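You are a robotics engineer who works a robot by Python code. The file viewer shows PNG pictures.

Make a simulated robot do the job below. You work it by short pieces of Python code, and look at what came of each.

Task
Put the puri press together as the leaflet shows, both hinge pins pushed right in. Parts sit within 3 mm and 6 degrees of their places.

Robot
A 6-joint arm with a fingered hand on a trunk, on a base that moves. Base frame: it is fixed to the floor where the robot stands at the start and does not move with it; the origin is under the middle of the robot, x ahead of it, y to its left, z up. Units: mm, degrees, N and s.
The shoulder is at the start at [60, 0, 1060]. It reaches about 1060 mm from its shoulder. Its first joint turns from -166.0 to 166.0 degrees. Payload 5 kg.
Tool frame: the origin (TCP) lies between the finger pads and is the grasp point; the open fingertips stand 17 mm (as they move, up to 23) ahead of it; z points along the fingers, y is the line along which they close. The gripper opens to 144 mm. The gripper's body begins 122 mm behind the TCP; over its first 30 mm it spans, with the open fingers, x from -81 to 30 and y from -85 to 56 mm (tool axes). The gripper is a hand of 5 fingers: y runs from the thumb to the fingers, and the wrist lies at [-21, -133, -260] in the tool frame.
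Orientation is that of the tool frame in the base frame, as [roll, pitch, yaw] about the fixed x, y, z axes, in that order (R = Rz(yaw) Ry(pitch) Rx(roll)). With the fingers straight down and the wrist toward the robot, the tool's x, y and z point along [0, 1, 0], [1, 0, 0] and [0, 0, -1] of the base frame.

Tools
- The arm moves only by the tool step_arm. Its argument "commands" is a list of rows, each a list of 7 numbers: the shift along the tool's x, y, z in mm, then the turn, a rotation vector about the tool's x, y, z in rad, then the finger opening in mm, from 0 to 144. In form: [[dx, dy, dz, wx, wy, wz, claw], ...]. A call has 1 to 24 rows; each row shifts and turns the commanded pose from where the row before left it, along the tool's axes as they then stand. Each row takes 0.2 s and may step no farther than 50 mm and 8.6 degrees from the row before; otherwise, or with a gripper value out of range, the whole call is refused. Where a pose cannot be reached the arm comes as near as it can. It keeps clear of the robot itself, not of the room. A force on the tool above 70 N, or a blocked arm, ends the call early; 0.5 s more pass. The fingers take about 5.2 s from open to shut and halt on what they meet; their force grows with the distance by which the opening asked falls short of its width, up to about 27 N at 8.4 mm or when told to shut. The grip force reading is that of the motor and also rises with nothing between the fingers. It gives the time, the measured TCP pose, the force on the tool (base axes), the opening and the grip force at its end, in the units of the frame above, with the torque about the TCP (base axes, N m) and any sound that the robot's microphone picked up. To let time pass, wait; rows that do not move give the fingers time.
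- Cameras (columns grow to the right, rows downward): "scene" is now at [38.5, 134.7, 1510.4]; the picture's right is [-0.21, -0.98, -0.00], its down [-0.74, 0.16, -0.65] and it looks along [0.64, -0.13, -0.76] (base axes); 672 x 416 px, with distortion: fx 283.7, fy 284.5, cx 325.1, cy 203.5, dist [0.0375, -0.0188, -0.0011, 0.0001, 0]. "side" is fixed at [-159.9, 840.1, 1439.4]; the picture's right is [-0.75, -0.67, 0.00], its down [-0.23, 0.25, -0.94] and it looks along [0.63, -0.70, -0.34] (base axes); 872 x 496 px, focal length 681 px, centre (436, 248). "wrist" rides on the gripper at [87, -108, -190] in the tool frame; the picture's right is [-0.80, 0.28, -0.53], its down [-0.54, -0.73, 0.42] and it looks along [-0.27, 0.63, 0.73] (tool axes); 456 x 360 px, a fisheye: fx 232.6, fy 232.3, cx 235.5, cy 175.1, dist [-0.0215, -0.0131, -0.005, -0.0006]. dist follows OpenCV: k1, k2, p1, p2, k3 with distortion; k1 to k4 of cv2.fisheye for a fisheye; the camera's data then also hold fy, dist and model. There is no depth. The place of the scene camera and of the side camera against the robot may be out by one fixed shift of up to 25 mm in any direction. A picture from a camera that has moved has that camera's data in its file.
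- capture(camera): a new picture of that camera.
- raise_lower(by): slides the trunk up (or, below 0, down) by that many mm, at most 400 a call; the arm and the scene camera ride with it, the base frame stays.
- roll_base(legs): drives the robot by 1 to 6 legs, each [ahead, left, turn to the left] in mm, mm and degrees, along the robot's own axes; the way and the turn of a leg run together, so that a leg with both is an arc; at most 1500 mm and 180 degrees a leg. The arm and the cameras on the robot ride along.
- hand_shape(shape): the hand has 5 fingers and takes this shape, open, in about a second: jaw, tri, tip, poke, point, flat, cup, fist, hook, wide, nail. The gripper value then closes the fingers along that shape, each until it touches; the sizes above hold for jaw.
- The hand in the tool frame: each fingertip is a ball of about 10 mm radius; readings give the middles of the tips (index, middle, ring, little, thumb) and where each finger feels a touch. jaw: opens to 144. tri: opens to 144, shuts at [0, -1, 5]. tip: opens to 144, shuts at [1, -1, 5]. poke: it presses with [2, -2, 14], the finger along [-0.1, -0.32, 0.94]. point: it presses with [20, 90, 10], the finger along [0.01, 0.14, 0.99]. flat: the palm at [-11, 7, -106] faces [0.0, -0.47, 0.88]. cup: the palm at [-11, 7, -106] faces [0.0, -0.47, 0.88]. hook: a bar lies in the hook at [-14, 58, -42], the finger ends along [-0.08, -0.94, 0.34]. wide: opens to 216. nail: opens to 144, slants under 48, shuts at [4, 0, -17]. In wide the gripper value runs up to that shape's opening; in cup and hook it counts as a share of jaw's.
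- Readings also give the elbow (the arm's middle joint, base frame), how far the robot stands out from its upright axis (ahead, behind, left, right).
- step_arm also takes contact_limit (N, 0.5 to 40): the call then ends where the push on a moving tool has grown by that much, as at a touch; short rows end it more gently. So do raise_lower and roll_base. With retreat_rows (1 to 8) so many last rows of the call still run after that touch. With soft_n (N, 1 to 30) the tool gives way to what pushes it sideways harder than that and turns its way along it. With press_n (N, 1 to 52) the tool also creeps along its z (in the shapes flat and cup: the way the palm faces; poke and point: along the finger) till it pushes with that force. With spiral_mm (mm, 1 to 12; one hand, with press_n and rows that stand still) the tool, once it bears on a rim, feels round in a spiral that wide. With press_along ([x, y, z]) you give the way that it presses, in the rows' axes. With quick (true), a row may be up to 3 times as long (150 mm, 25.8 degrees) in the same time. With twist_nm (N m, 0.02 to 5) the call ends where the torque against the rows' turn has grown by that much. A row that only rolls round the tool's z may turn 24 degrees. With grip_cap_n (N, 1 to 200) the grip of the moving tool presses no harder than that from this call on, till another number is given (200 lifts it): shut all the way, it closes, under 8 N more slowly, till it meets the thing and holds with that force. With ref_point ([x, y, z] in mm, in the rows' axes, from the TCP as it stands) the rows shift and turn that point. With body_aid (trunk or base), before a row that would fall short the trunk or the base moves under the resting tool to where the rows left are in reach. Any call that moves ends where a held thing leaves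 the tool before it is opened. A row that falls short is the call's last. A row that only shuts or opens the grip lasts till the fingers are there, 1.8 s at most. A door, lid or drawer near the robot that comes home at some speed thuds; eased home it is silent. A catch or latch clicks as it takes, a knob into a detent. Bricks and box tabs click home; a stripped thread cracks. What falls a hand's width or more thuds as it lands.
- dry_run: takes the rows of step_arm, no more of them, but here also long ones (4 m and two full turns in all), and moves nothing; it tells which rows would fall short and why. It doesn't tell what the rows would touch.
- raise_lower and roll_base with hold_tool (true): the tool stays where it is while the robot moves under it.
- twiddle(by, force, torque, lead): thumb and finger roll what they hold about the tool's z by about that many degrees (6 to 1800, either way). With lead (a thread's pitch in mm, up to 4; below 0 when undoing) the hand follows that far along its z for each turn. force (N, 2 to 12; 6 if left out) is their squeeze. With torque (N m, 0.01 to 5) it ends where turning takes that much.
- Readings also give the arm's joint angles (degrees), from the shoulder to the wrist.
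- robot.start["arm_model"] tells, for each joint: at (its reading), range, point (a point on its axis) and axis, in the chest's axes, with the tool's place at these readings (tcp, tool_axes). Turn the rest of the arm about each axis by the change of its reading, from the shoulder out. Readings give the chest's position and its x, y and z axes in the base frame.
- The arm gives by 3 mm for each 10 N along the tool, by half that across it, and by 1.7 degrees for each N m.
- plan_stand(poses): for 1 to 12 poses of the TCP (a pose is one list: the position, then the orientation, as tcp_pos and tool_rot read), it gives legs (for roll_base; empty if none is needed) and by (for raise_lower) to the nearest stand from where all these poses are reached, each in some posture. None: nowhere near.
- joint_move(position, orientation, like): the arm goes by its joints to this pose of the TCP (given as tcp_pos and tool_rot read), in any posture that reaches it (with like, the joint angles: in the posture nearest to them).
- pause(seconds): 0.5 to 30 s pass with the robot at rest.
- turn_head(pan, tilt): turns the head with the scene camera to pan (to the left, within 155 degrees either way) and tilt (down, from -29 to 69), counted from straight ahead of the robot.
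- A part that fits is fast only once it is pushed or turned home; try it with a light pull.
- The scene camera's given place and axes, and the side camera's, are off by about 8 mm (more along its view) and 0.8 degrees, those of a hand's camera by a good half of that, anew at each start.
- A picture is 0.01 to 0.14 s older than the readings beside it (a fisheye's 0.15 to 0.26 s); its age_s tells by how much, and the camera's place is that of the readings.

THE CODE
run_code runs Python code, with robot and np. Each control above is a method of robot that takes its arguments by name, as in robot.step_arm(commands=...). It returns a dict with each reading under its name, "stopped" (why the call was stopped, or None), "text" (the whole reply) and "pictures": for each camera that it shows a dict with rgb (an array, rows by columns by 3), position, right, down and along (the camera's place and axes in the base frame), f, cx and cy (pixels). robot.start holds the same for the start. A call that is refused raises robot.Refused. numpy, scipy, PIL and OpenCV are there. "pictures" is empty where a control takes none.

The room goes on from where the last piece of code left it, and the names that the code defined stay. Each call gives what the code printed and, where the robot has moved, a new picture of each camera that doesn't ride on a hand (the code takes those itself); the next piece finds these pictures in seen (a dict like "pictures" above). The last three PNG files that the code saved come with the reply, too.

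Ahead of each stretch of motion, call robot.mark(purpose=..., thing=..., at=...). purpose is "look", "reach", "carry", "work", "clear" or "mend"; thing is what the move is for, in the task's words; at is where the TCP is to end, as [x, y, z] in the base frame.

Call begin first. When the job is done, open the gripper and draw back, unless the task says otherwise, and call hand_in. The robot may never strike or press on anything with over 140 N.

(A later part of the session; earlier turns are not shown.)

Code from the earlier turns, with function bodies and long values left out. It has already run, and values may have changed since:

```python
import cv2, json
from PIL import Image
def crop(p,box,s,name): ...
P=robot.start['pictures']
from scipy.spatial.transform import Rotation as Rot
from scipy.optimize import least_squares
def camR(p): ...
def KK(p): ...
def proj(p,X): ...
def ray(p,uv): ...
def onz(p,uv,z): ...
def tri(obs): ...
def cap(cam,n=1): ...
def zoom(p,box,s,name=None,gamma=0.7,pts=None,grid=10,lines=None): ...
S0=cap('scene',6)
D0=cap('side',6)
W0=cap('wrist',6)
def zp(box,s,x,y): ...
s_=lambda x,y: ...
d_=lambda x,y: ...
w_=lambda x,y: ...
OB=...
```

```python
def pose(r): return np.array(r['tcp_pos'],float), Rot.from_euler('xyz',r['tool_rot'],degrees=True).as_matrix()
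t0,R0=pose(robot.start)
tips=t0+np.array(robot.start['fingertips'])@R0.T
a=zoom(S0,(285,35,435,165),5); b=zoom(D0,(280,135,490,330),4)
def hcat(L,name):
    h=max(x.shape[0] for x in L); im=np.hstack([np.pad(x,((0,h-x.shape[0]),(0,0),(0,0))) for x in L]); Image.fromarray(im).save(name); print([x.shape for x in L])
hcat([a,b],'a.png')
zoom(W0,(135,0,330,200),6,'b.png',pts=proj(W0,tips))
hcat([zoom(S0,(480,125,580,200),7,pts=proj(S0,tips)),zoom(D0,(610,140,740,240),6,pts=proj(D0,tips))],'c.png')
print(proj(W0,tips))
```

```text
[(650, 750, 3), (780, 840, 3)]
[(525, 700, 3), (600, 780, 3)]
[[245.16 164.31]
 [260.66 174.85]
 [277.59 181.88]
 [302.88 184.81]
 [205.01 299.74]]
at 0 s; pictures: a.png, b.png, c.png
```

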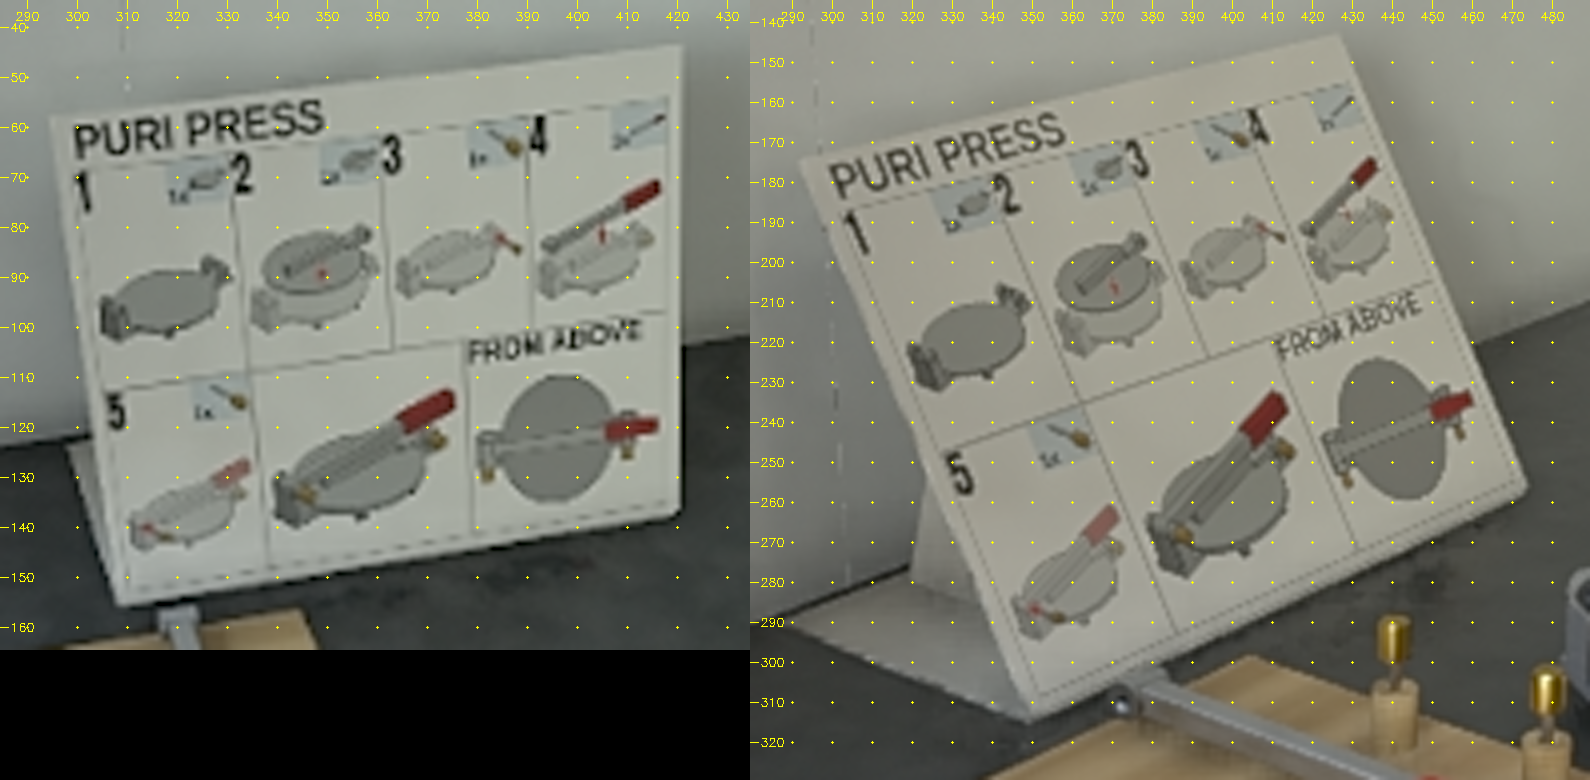

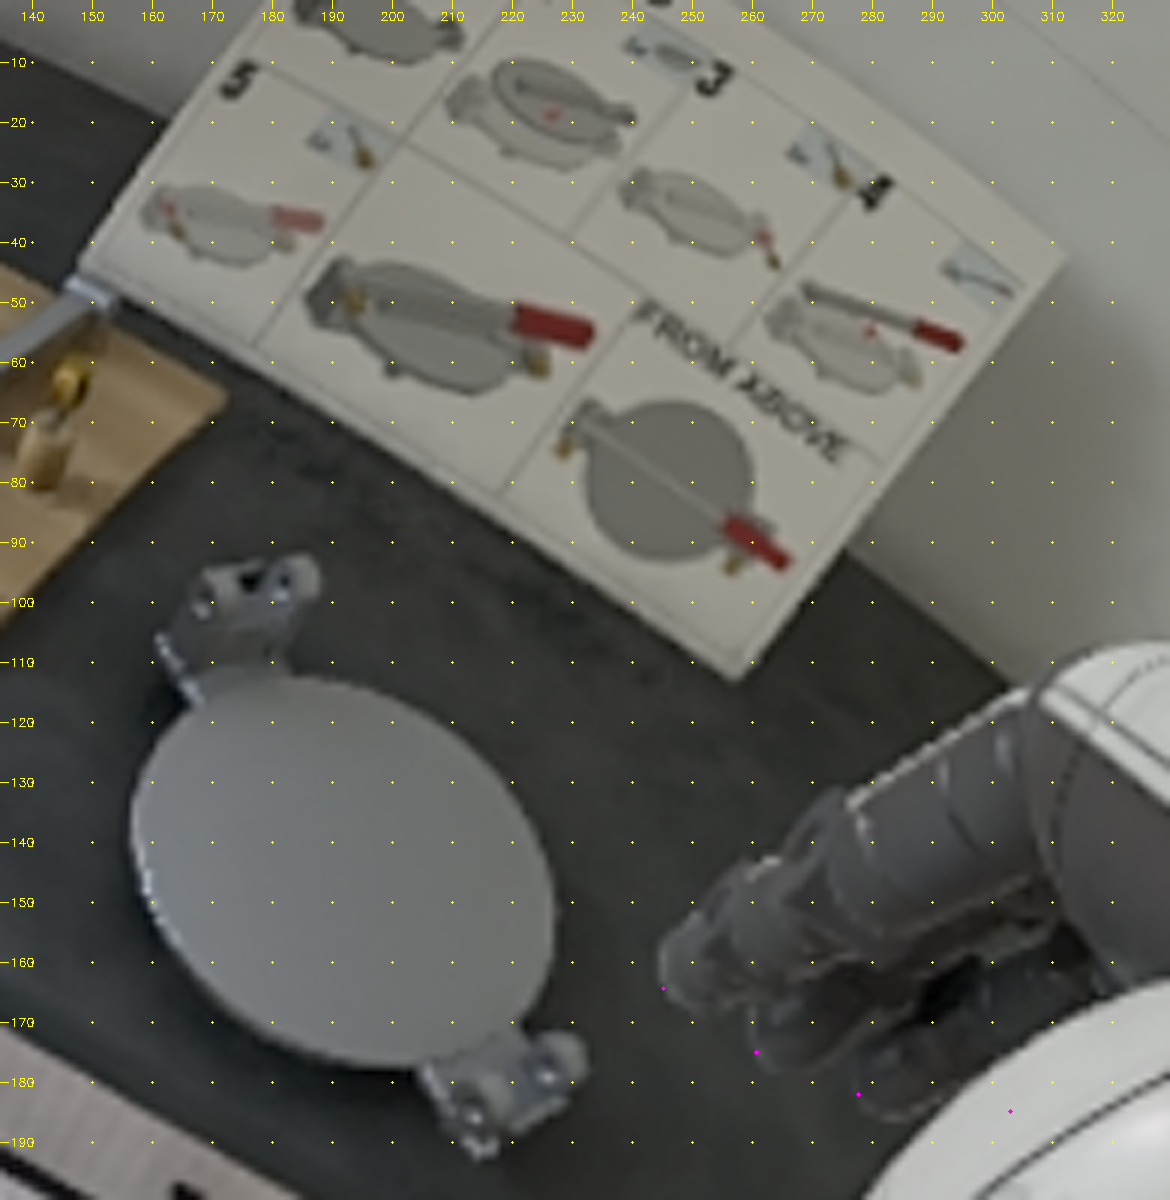

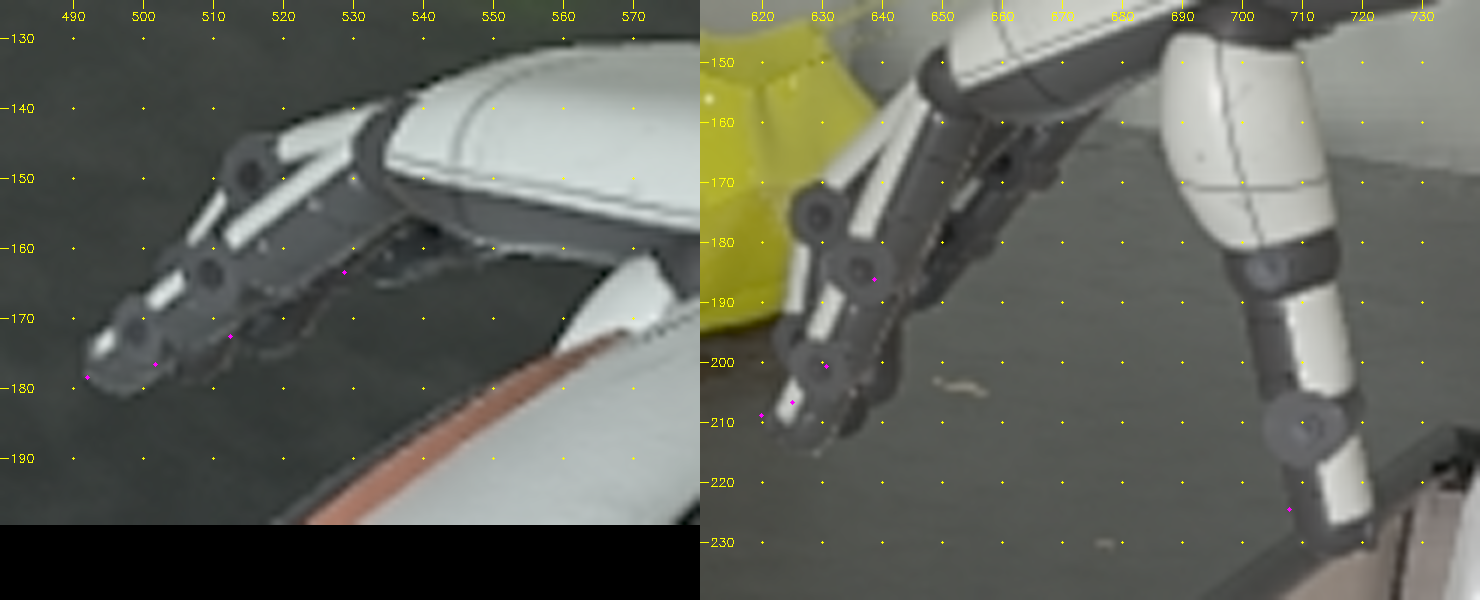

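```python
def circ3(c,r,n,N=40):
    n=np.array(n,float); n/=np.linalg.norm(n); a=np.cross(n,[0.3,0.5,0.81]); a/=np.linalg.norm(a); b=np.cross(n,a)
    t=np.linspace(0,2*np.pi,N); return np.array(c)+r*(np.outer(np.cos(t),a)+np.outer(np.sin(t),b))
L=[proj(W0,circ3(c,10,c-W0['position'])) for c in tips]
hcat([zoom(W0,(185,255,260,325),10,lines=L),zoom(W0,(230,130,305,200),10,lines=L,gamma=0.5)],'a.png')
hcat([zoom(S0,(360,228,450,315),6),zoom(D0,(530,350,610,490),6),zoom(W0,(100,160,185,250),6)],'b.png')
```

```text
[(700, 750, 3), (700, 750, 3)]
[(522, 540, 3), (840, 480, 3), (540, 510, 3)]
at 0 s; pictures: a.png, b.png
```

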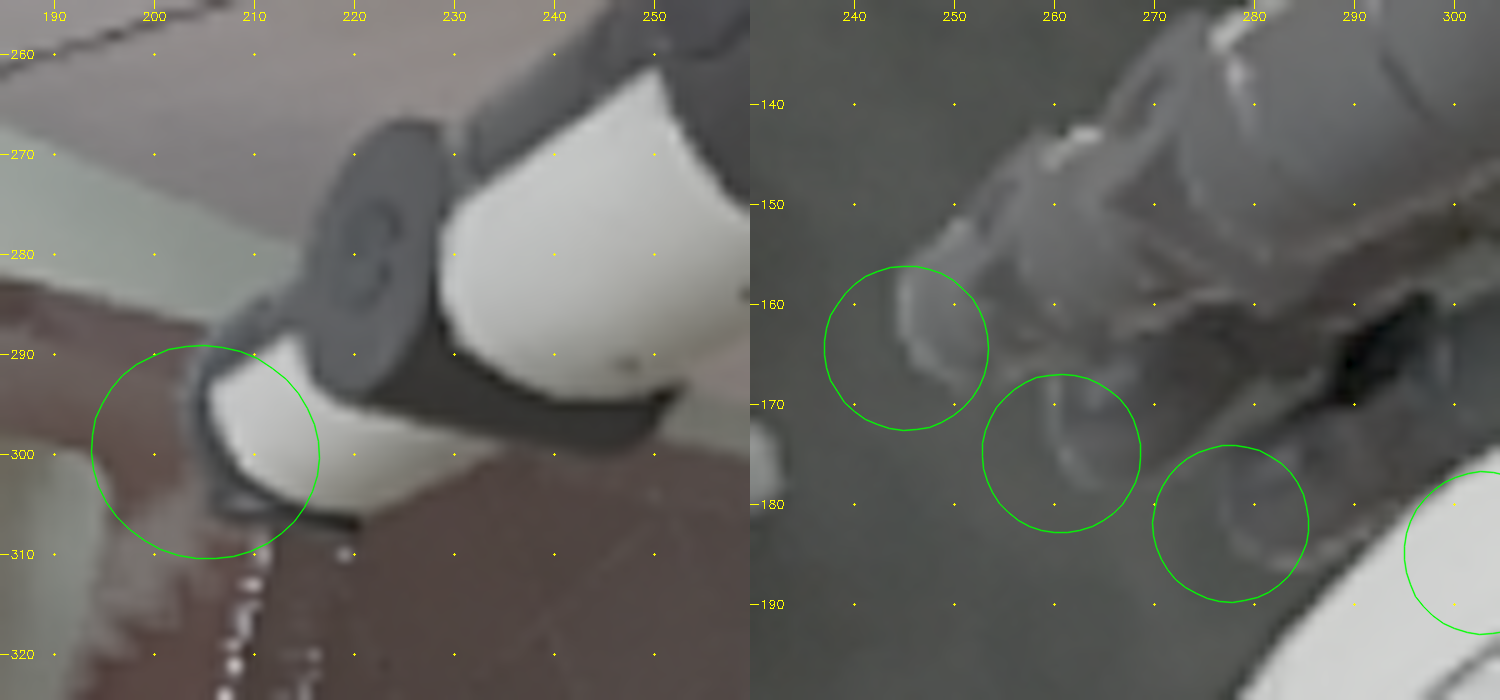

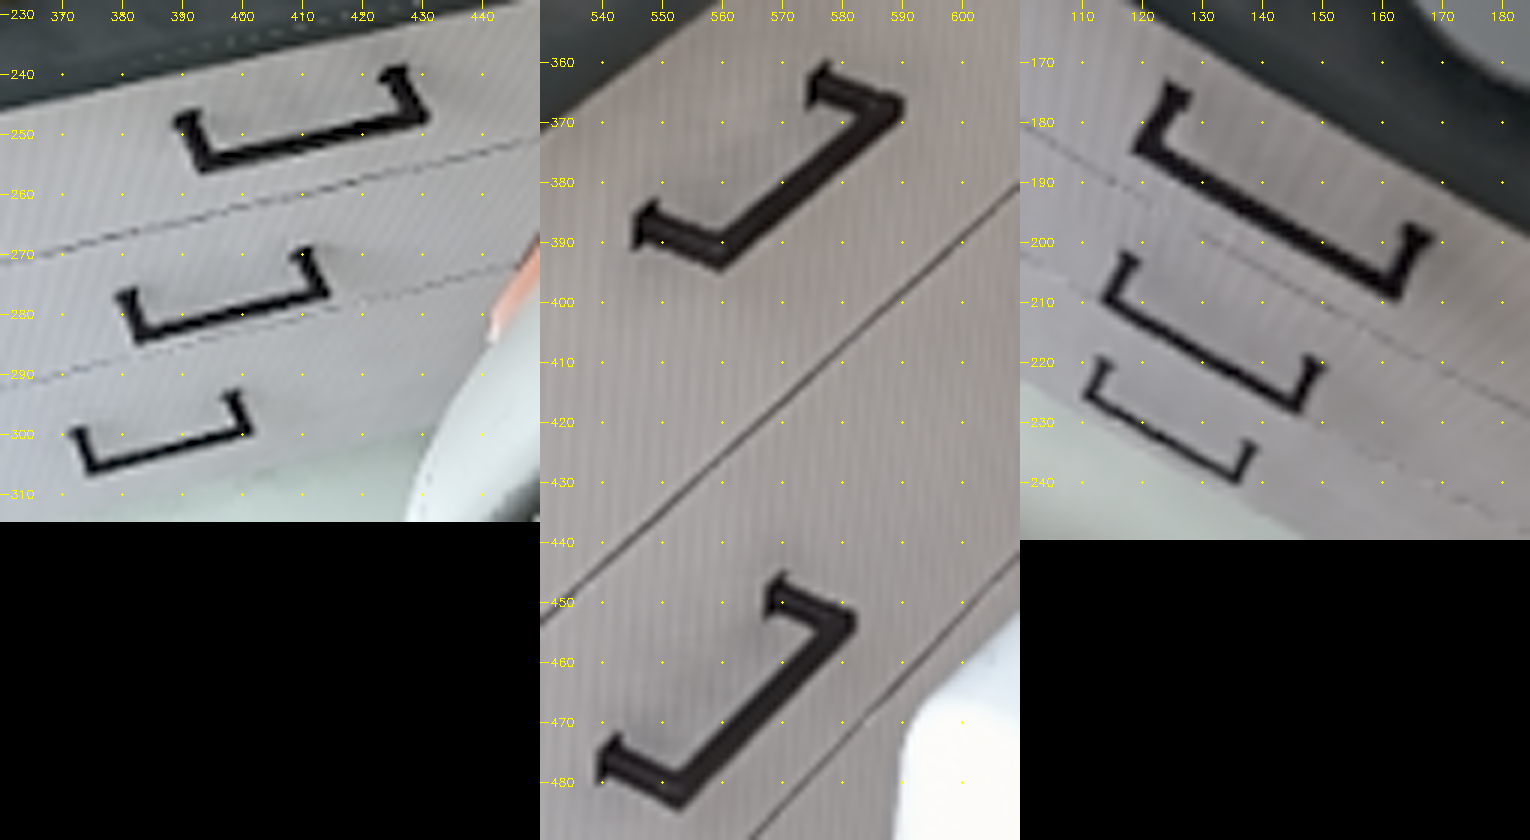

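```python
S0['cam']='scene'; D0['cam']='side'; W0['cam']='wrist'
s_=lambda x,y:zp((285,35),5,x,y); d_=lambda x,y:zp((280,135),4,x-750,y); w_=lambda x,y:zp((135,0),6,x,y)
OB.update({
'l_tr':[(S0,s_(683,44)),(D0,d_(1337,33)),(W0,w_(1068,259))],
'l_tl':[(S0,s_(50,116)),(D0,d_(798,161))],
'l_br':[(S0,s_(680,511)),(D0,d_(1527,487)),(W0,w_(737,680))],
'l_red4':[(S0,s_(641,194)),(D0,d_(1364,172)),(W0,w_(938,336))],
'l_red6':[(S0,s_(426,411)),(D0,d_(1263,417)),(W0,w_(552,326))],
'l_red7':[(S0,s_(631,429)),(D0,d_(1451,407)),(W0,w_(755,542))],
'l_arrow2':[(S0,s_(321.5,274)),(D0,d_(1114.5,287)),(W0,w_(551.5,115))],
'l_pin5':[(S0,s_(239,402)),(D0,d_(1081.5,440)),(W0,w_(365,158))],
'l_pin3':[(S0,s_(513,147)),(D0,d_(1240.5,139)),(W0,w_(842,178))],
'l_arr5':[(S0,s_(146.5,529)),(D0,d_(1035,609.5)),(W0,w_(169,208))],
})
s_=lambda x,y:zp((360,228),6,x,y); d_=lambda x,y:zp((530,350),6,x-540,y); w_=lambda x,y:zp((100,160),6,x-1020,y)
OB.update({
'h1l':[(S0,s_(207,164)),(D0,d_(720,253)),(W0,w_(1144,146))],
'h1r':[(S0,s_(418,116)),(D0,d_(889,108)),(W0,w_(1393,289))],
'h2l':[(S0,s_(142,336)),(D0,d_(679,793)),(W0,w_(1112,297))],
'h2r':[(S0,s_(321,292)),(D0,d_(842,622)),(W0,w_(1296,406))],
'h3l':[(S0,s_(93,469)),(W0,w_(1091,395))],
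'h3r':[(S0,s_(246,430)),(W0,w_(1236,477))],
})
KN=[(W0,(252.3,160.3),tips[0],2.0),(W0,(268,170.7),tips[1],2.0),(W0,(284.5,178.6),tips[2],2.0),(W0,(214.5,295.5),tips[4],3.0),
    (S0,(497,176.5),tips[0],1.5),(D0,(627.5,210),tips[0],2),(D0,(715,226.5),tips[4],2)]
CAL={c:np.zeros(6) for c in('scene','side','wrist')}
def cor(p,cal=None):
    d=(cal or CAL)[p['cam']]; R=camR(p); q=dict(p)
    q['position']=p['position']+R@d[:3]; R2=R@Rot.from_rotvec(np.radians(d[3:])).as_matrix()
    q['right'],q['down'],q['along']=R2.T; return q
def bundle(useKN=True,verbose=True):
    global CAL,PT
    names=list(OB); X0=np.array([tri([(cor(p),uv) for p,uv in OB[n]])[0] for n in names])
    cams=['scene','side','wrist']
    def f(x):
        cal={c:x[6*i:6*i+6] for i,c in enumerate(cams)}; X=dict(zip(names,x[18:].reshape(-1,3))); r=[]; cc={}
        def C(p):
            if id(p) not in cc: cc[id(p)]=cor(p,cal)
            return cc[id(p)]
        for n in names:
            for p,uv in OB[n]: r+=list((proj(C(p),X[n])[0]-uv)/0.35)
        if useKN:
            for p,uv,Y,s in KN: r+=list((proj(C(p),Y)[0]-uv)/s)
        for c in cams:
            r+=list(cal[c]/(np.array([3.5,3.5,4.5,.35,.35,.35]) if c=='wrist' else np.array([12,12,14,.6,.6,.6])))
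        zs=[X[k][2] for k in('c_fl','c_fr','c_nr','c_nl')]; r+=list((np.array(zs)-np.mean(zs))/0.5)
        r+=[(X['pinfar'][2]-X['pinnear'][2])/.5,(X['h1l'][2]-X['h1r'][2])/1,(X['l_tr'][2]-X['l_tl'][2])/1]
        for a,b in(('h1l','h2l'),('h1r','h2r'),('h1l','h3l'),('h1r','h3r')): r+=list((X[a]-X[b])[:2]/1.)
        return np.array(r)
    s=least_squares(f,np.r_[np.concatenate([CAL[c] for c in cams]),X0.ravel()],loss='soft_l1',f_scale=2)
    CAL={c:s.x[6*i:6*i+6] for i,c in enumerate(cams)}; PT=dict(zip(names,s.x[18:].reshape(-1,3)))
    sd=np.sqrt(np.diag(np.linalg.inv(s.jac.T@s.jac)))
    print('cost',s.cost,len(s.fun)); 
    for i,c in enumerate(cams): print(c,CAL[c],sd[6*i:6*i+6])
    if verbose:
        for n in names: print(n,PT[n],[np.round(proj(cor(p),PT[n])[0]-uv,1).tolist() for p,uv in OB[n]])
        for p,uv,Y,s_ in KN: print(p['cam'],proj(cor(p),Y)[0]-uv)
bundle(False); bundle(True)
```

```text
cost 18.792971957902992 165
scene [ 4.5  -8.36  4.83 -1.25 -0.62 -0.75] [5.01 3.91 5.34 0.17 0.23 0.23]
side [-11.73  -5.27   1.5   -0.1   -0.14  -0.39] [ 7.9   4.96 11.99  0.13  0.29  0.15]
wrist [-0.8   1.26 -0.82 -0.39 -0.5   0.23] [3.39 3.4  4.26 0.2  0.19 0.22]
c_fl [746.86 260.95 859.82] [[0.1, -0.2], [0.0, 0.3], [0.1, -0.1]]
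c_fr [763.94 -78.31 859.77] [[0.1, 0.4], [-0.2, 0.0], [0.1, 0.0]]
c_nr [475.78 -92.48 859.58] [[-0.1, 0.3], [0.2, 0.0], [0.2, -0.4]]
c_nl [458.56 246.48 859.34] [[-0.1, -0.1], [0.1, -0.1], [-0.2, -0.2]]
pinfar [639.07 -48.63 915.89] [[0.1, -0.1], [0.0, 0.1], [-0.0, -0.2]]
pinnear [549.45 -53.44 915.94] [[-0.2, -0.1], [-0.0, -0.1], [-0.0, 0.2]]
redstart [579.53   2.67 879.19] [[0.5, 0.1], [-0.4, -0.2], [-0.3, 0.2]]
l_tr [ 972.48 -369.7  1114.73] [[-0.2, -0.1], [0.1, 0.2], [0.2, -0.0]]
l_tl [ 950.94   50.08 1114.54] [[-0.0, 0.1], [-0.0, -0.1]]
l_br [ 819.42 -375.38  856.07] [[-0.5, 0.0], [0.2, 0.1], [0.3, -0.0]]
l_red4 [ 925.1  -341.89 1041.6 ] [[0.1, 0.1], [-0.1, -0.1], [-0.1, 0.1]]
l_red6 [ 857.86 -184.63  940.81] [[0.0, -0.2], [0.1, 0.1], [-0.0, -0.0]]
l_red7 [ 848.89 -336.5   911.37] [[-0.2, -0.1], [-0.0, -0.2], [-0.1, 0.4]]
l_arrow2 [ 901.62 -115.35 1022.88] [[-0.1, -0.0], [0.0, 0.1], [0.1, -0.0]]
l_pin5 [862.51 -53.1  961.1 ] [[-0.0, -0.1], [0.0, -0.1], [-0.1, 0.2]]
l_pin3 [ 938.45 -250.28 1075.34] [[0.1, -0.0], [-0.0, -0.0], [-0.1, -0.0]]
l_arr5 [821.93  17.95 898.6 ] [[0.1, -0.2], [-0.0, 0.1], [-0.2, 0.0]]
h1l [ 430.89 -160.58  737.65] [[-0.0, 0.0], [0.0, -0.0], [0.2, -0.0]]
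h1r [ 437.39 -277.6   737.85] [[-0.0, -0.0], [0.1, 0.1], [-0.0, -0.1]]
h2l [ 431.18 -160.85  527.15] [[0.1, 0.0], [-0.2, -0.1], [-0.3, 0.4]]
h2r [ 437.25 -277.57  528.35] [[0.1, 0.1], [0.0, 0.1], [0.1, -0.3]]
h3l [ 430.91 -160.8   304.01] [[-0.0, 0.0], [-0.1, -0.1]]
h3r [ 437.41 -277.27  302.39] [[0.0, 0.1], [0.2, -0.0]]
wrist [-4.52  1.37]
wrist [-4.75  1.45]
wrist [-4.35  0.53]
wrist [-6.2   1.21]
scene [-0.92  1.29]
side [0.75 1.65]
side [1.92 1.58]
cost 20.340302042025794 179
scene [ 3.39 -4.71  5.56 -1.3  -0.65 -0.75] [4.09 2.68 4.67 0.16 0.22 0.21]
side [-9.9  -2.89  2.4  -0.13 -0.14 -0.4 ] [ 6.91  3.37 10.37  0.13  0.26  0.15]
wrist [-5.65  2.39 -1.89 -0.4  -0.54  0.22] [1.46 1.45 2.59 0.18 0.18 0.21]
c_fl [741.19 262.53 859.3 ] [[0.1, -0.2], [0.0, 0.3], [0.1, -0.1]]
c_fr [758.15 -75.17 859.23] [[0.1, 0.4], [-0.1, 0.0], [0.1, -0.0]]
c_nr [471.43 -89.41 859.06] [[-0.1, 0.3], [0.2, 0.0], [0.2, -0.4]]
c_nl [454.29 248.03 858.85] [[-0.0, -0.0], [0.1, -0.1], [-0.2, -0.1]]
pinfar [633.98 -45.71 915.08] [[0.1, -0.1], [0.0, 0.1], [-0.0, -0.2]]
pinnear [544.79 -50.55 915.14] [[-0.2, -0.1], [-0.0, -0.1], [-0.0, 0.2]]
redstart [574.7    5.34 878.57] [[0.5, 0.1], [-0.4, -0.2], [-0.3, 0.2]]
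l_tr [ 965.81 -365.17 1112.8 ] [[-0.2, -0.1], [0.1, 0.2], [0.2, -0.0]]
l_tl [ 944.6    52.51 1112.66] [[0.0, 0.1], [-0.0, -0.1]]
l_br [ 813.39 -370.82  855.41] [[-0.5, 0.0], [0.2, 0.1], [0.3, -0.0]]
l_red4 [ 918.67 -337.52 1040.02] [[0.1, 0.1], [-0.1, -0.1], [-0.1, 0.1]]
l_red6 [ 851.73 -181.02  939.76] [[0.0, -0.2], [0.1, 0.1], [-0.0, -0.1]]
l_red7 [ 842.76 -332.14  910.45] [[-0.2, -0.0], [-0.0, -0.2], [-0.1, 0.4]]
l_arrow2 [ 895.34 -112.09 1021.45] [[-0.1, -0.0], [0.0, 0.1], [0.1, -0.1]]
l_pin5 [856.38 -50.11 959.97] [[-0.0, -0.1], [0.0, -0.1], [-0.1, 0.2]]
l_pin3 [ 932.   -246.38 1073.61] [[0.1, -0.0], [-0.0, 0.0], [-0.1, -0.0]]
l_arr5 [815.96  20.62 897.79] [[0.1, -0.2], [-0.0, 0.1], [-0.2, 0.0]]
h1l [ 426.64 -157.12  737.73] [[-0.1, 0.0], [0.0, -0.1], [0.2, -0.0]]
h1r [ 433.11 -273.6   737.93] [[-0.0, -0.0], [0.1, 0.1], [-0.1, -0.1]]
h2l [ 426.88 -157.38  528.09] [[0.1, 0.0], [-0.2, -0.1], [-0.3, 0.4]]
h2r [ 432.93 -273.57  529.27] [[0.1, 0.1], [0.0, 0.0], [0.1, -0.2]]
h3l [ 426.63 -157.29  305.38] [[-0.0, 0.0], [-0.1, -0.0]]
h3r [ 433.12 -273.26  303.77] [[0.0, 0.1], [0.2, -0.0]]
wrist [-0.45  0.45]
wrist [-0.9   0.53]
wrist [-0.67 -0.42]
wrist [-0.53 -0.24]
scene [ 0.09 -0.7 ]
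side [-0.08  0.04]
side [ 1.08 -0.11]
at 0 s; pictures: none, as the robot has not moved
```

```python
S,D,W=cor(S0),cor(D0),cor(W0)
s_=lambda x,y:zp((370,160),12,x,y); d_=lambda x,y:zp((475,268),10,x,y); w_=lambda x,y:zp((145,85),10,x,y)
for n,o in {'tall near hole':[(S,s_(194,268)),(D,d_(241,225)),(W,w_(237,158))],
 'tall far hole':[(S,s_(224,166)),(D,d_(165,160)),(W,w_(372,127))],
 'short near':[(S,s_(1051,548)),(D,d_(1161,217)),(W,w_(688,1000))],
 'short far':[(S,s_(1061,437)),(D,d_(1076,150)),(W,w_(812,930))]}.items(): print(n,*tri(o))
zoom(S0,(205,135,275,180),18,'a.png',grid=5)
zoom(D0,(175,320,305,385),10,'b.png')
zoom(W0,(75,0,135,35),20,'c.png',grid=5)
```

```text
tall near hole [ 576.35 -152.19  906.59] [array([ 0.1, -0.1]), array([-0. ,  0.1]), array([-0.1,  0. ])]
tall far hole [ 609.36 -170.67  905.74] [array([-0.1, -0.1]), array([-0. , -0.2]), array([-0.1,  0.3])]
short near [ 473.23 -331.09  881.83] [array([-0.1, -0.1]), array([ 0. , -0.1]), array([-0.1,  0.2])]
short far [ 504.44 -349.31  882.59] [array([-0.1, -0.2]), array([-0.1, -0.2]), array([-0.2,  0.6])]
at 0 s; pictures: a.png, b.png, c.png
```

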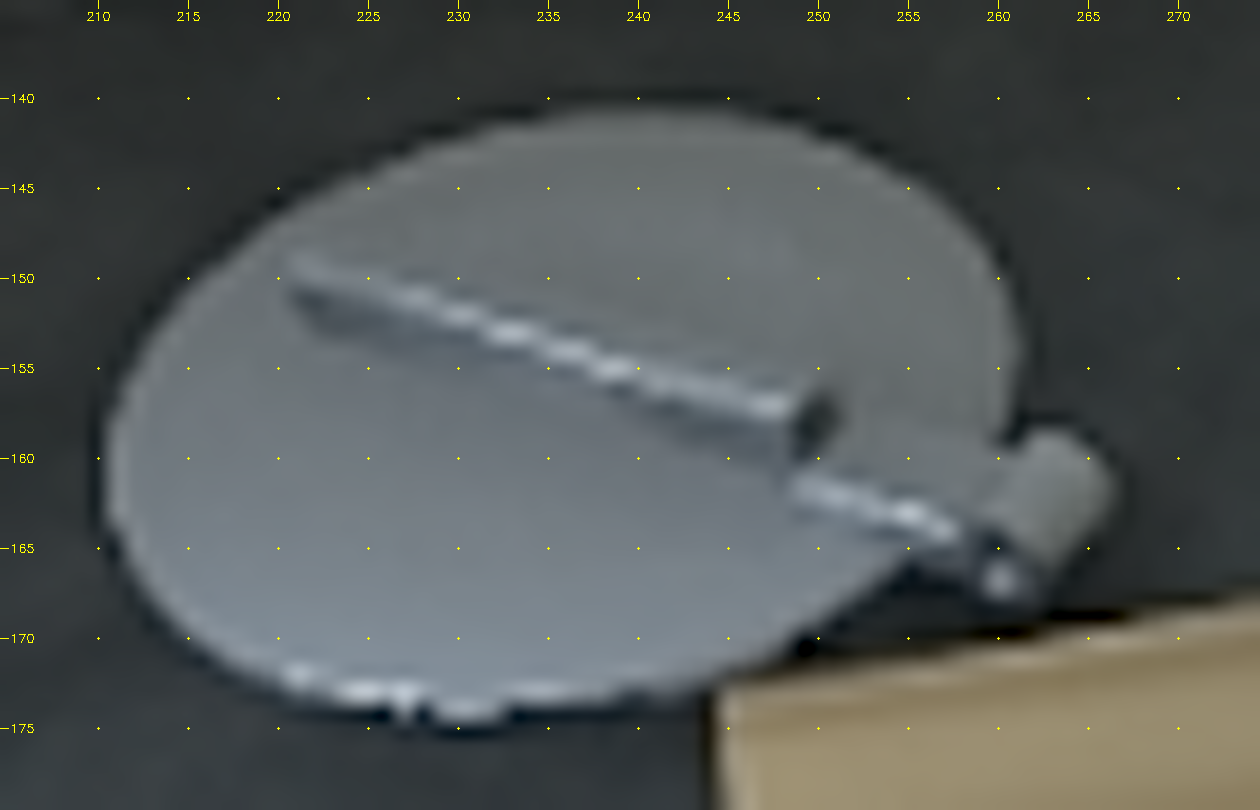

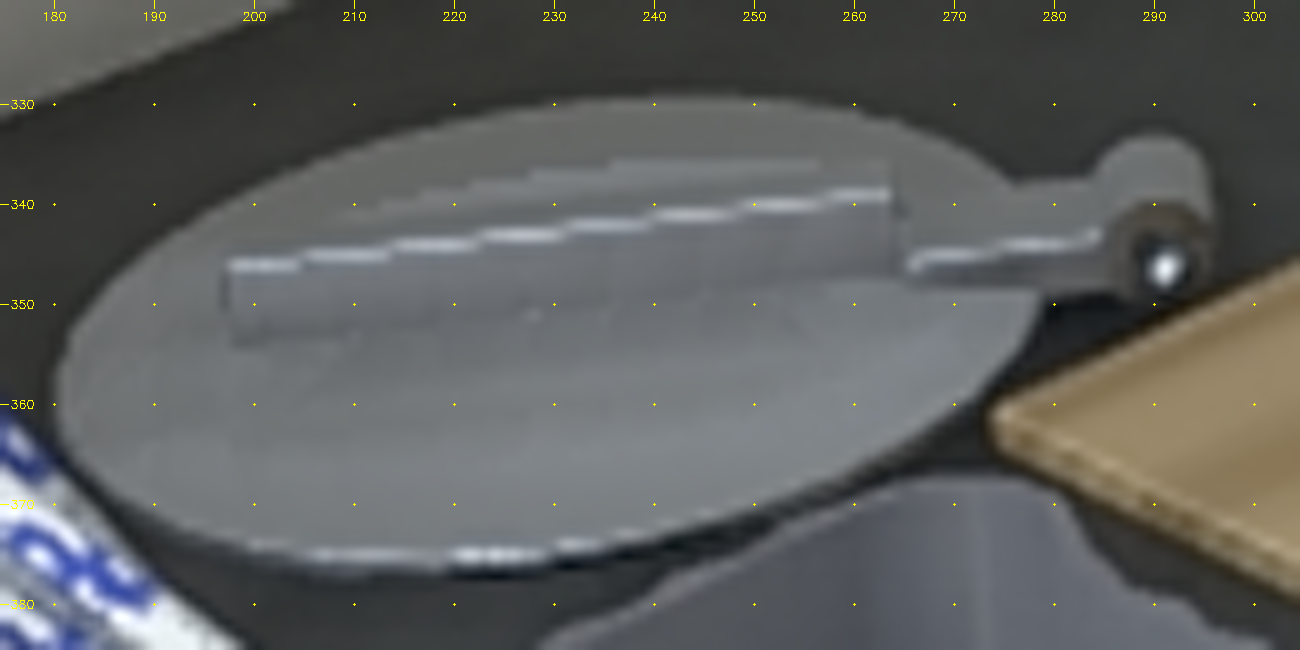

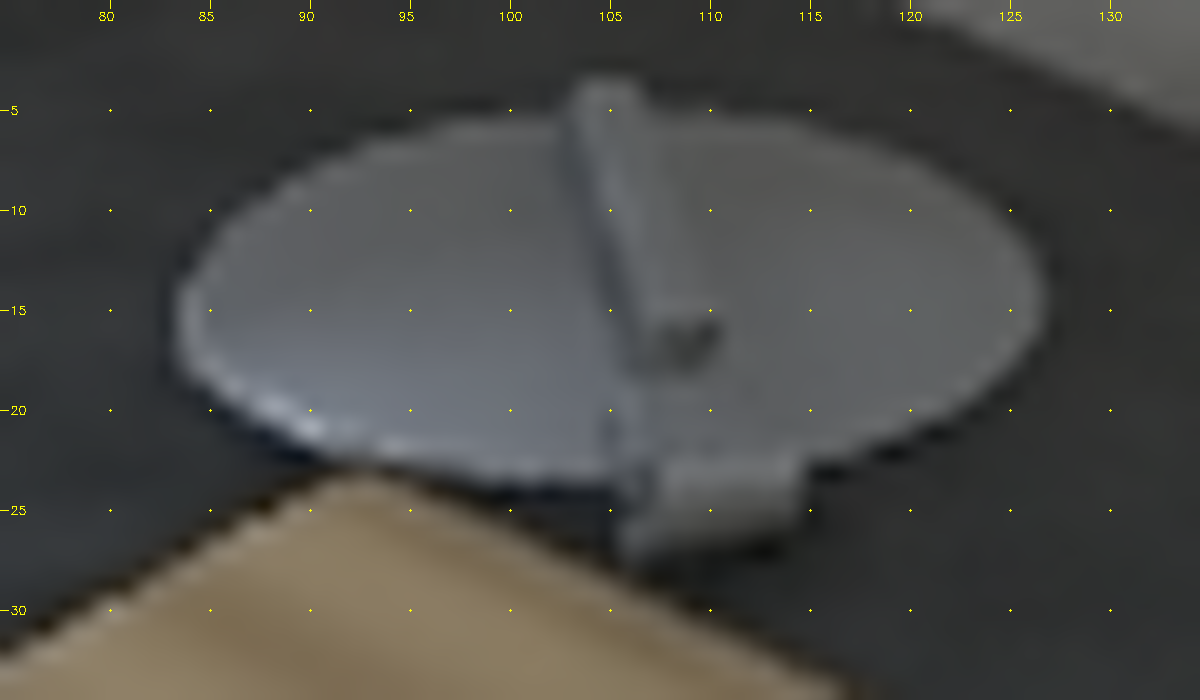

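```python
s_=lambda x,y:zp((205,135),18,x,y); d_=lambda x,y:zp((175,320),10,x,y); w_=lambda x,y:zp((75,0),20,x,y)
for n,o in {'rib far-end near top':[(S,s_(290,280)),(D,d_(226,265)),(W,w_(575,82))],
 'rib eye-end near top':[(S,s_(795,412)),(D,d_(892,194)),(W,w_(655,328))],
 'eye hole':[(S,s_(1000,574)),(D,d_(1163,260)),(W,w_(638,508))],
 }.items(): print(n,*tri(o))
def fitcirc(obs,x0):
    def f(x):
        return np.concatenate([np.linalg.norm(onz(p,uv,x[2])[:,:2]-x[:2],axis=1)-x[3] for p,uv in obs])
    s=least_squares(f,x0); return s.x,s.fun
print(fitcirc([(S,[s_(*a) for a in[(104,480),(660,105),(1022,350),(200,280),(400,152),(900,180),(200,640),(700,688),(860,595)]]),
 (D,[d_(*a) for a in[(55,390),(690,94),(300,168),(950,140),(150,517),(450,565),(800,488),(1000,370)]]),
 (W,[w_(*a) for a in[(175,325),(1047,300),(450,120),(850,132),(530,485),(900,445)]])],[830,270,860,80]))
s_=lambda x,y:zp((370,160),12,x,y); d_=lambda x,y:zp((475,268),10,x,y); w_=lambda x,y:zp((145,85),10,x,y)
print(fitcirc([(S,[s_(*a) for a in[(540,147),(400,176),(750,200),(880,303),(860,623),(680,672),(300,495)]]),
 (D,[d_(*a) for a in[(600,107),(400,133),(850,143),(1068,315),(700,443),(500,425),(900,427)]]),
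 (W,[w_(*a) for a in[(118,530),(550,316),(740,445),(826,660),(560,926),(300,846)]])],[540,-250,870,80]))
for z in(870,875): print(onz(D,[zp((175,320),10,232,348),zp((175,320),10,600,305),zp((175,320),10,890,277)],z-10))
zoom(S0,(305,150,365,225),13,'a.png',grid=5)
zoom(D0,(360,280,500,360),10,'b.png')
zoom(W0,(80,35,165,110),14,'c.png',grid=5)
```

```text
rib far-end near top [855.47 337.53 874.42] [array([-0.3, -0.7]), array([0.6, 0.6]), array([-0.2,  0.2])]
rib eye-end near top [794.33 244.49 875.17] [array([-0.1,  0.3]), array([0.1, 0. ]), array([ 0.3, -0.2])]
eye hole [761.93 211.34 861.2 ] [array([-0.1, -0.2]), array([-0. , -0.2]), array([-0.1,  0.2])]
(array([831.59, 289.65, 855.61,  85.12]), array([ 0.03,  1.78, -0.08, -0.81,  0.99, -2.23,  0.27,  2.34, -1.48, -0.63,  0.58, -0.87,  0.68,  0.57,  0.33, -2.56, -1.32,  1.56, -0.31, -0.79,
        0.13,  0.52,  1.29]))
(array([ 544.61, -251.38,  874.7 ,   84.81]), array([ 1.2 , -1.2 , -0.21, -2.65,  0.54,  1.72,  0.74,  1.16, -1.47, -0.29, -0.9 , -1.56,  0.8 , -0.49, -0.3 , -1.72,  3.16,  1.2 , -0.54,  0.82]))
[[855.76 339.13 860.  ]
 [822.33 287.46 860.  ]
 [793.53 247.07 860.  ]]
[[847.1  343.48 865.  ]
 [813.96 292.25 865.  ]
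 [785.41 252.21 865.  ]]
at 0 s; pictures: a.png, b.png, c.png
```

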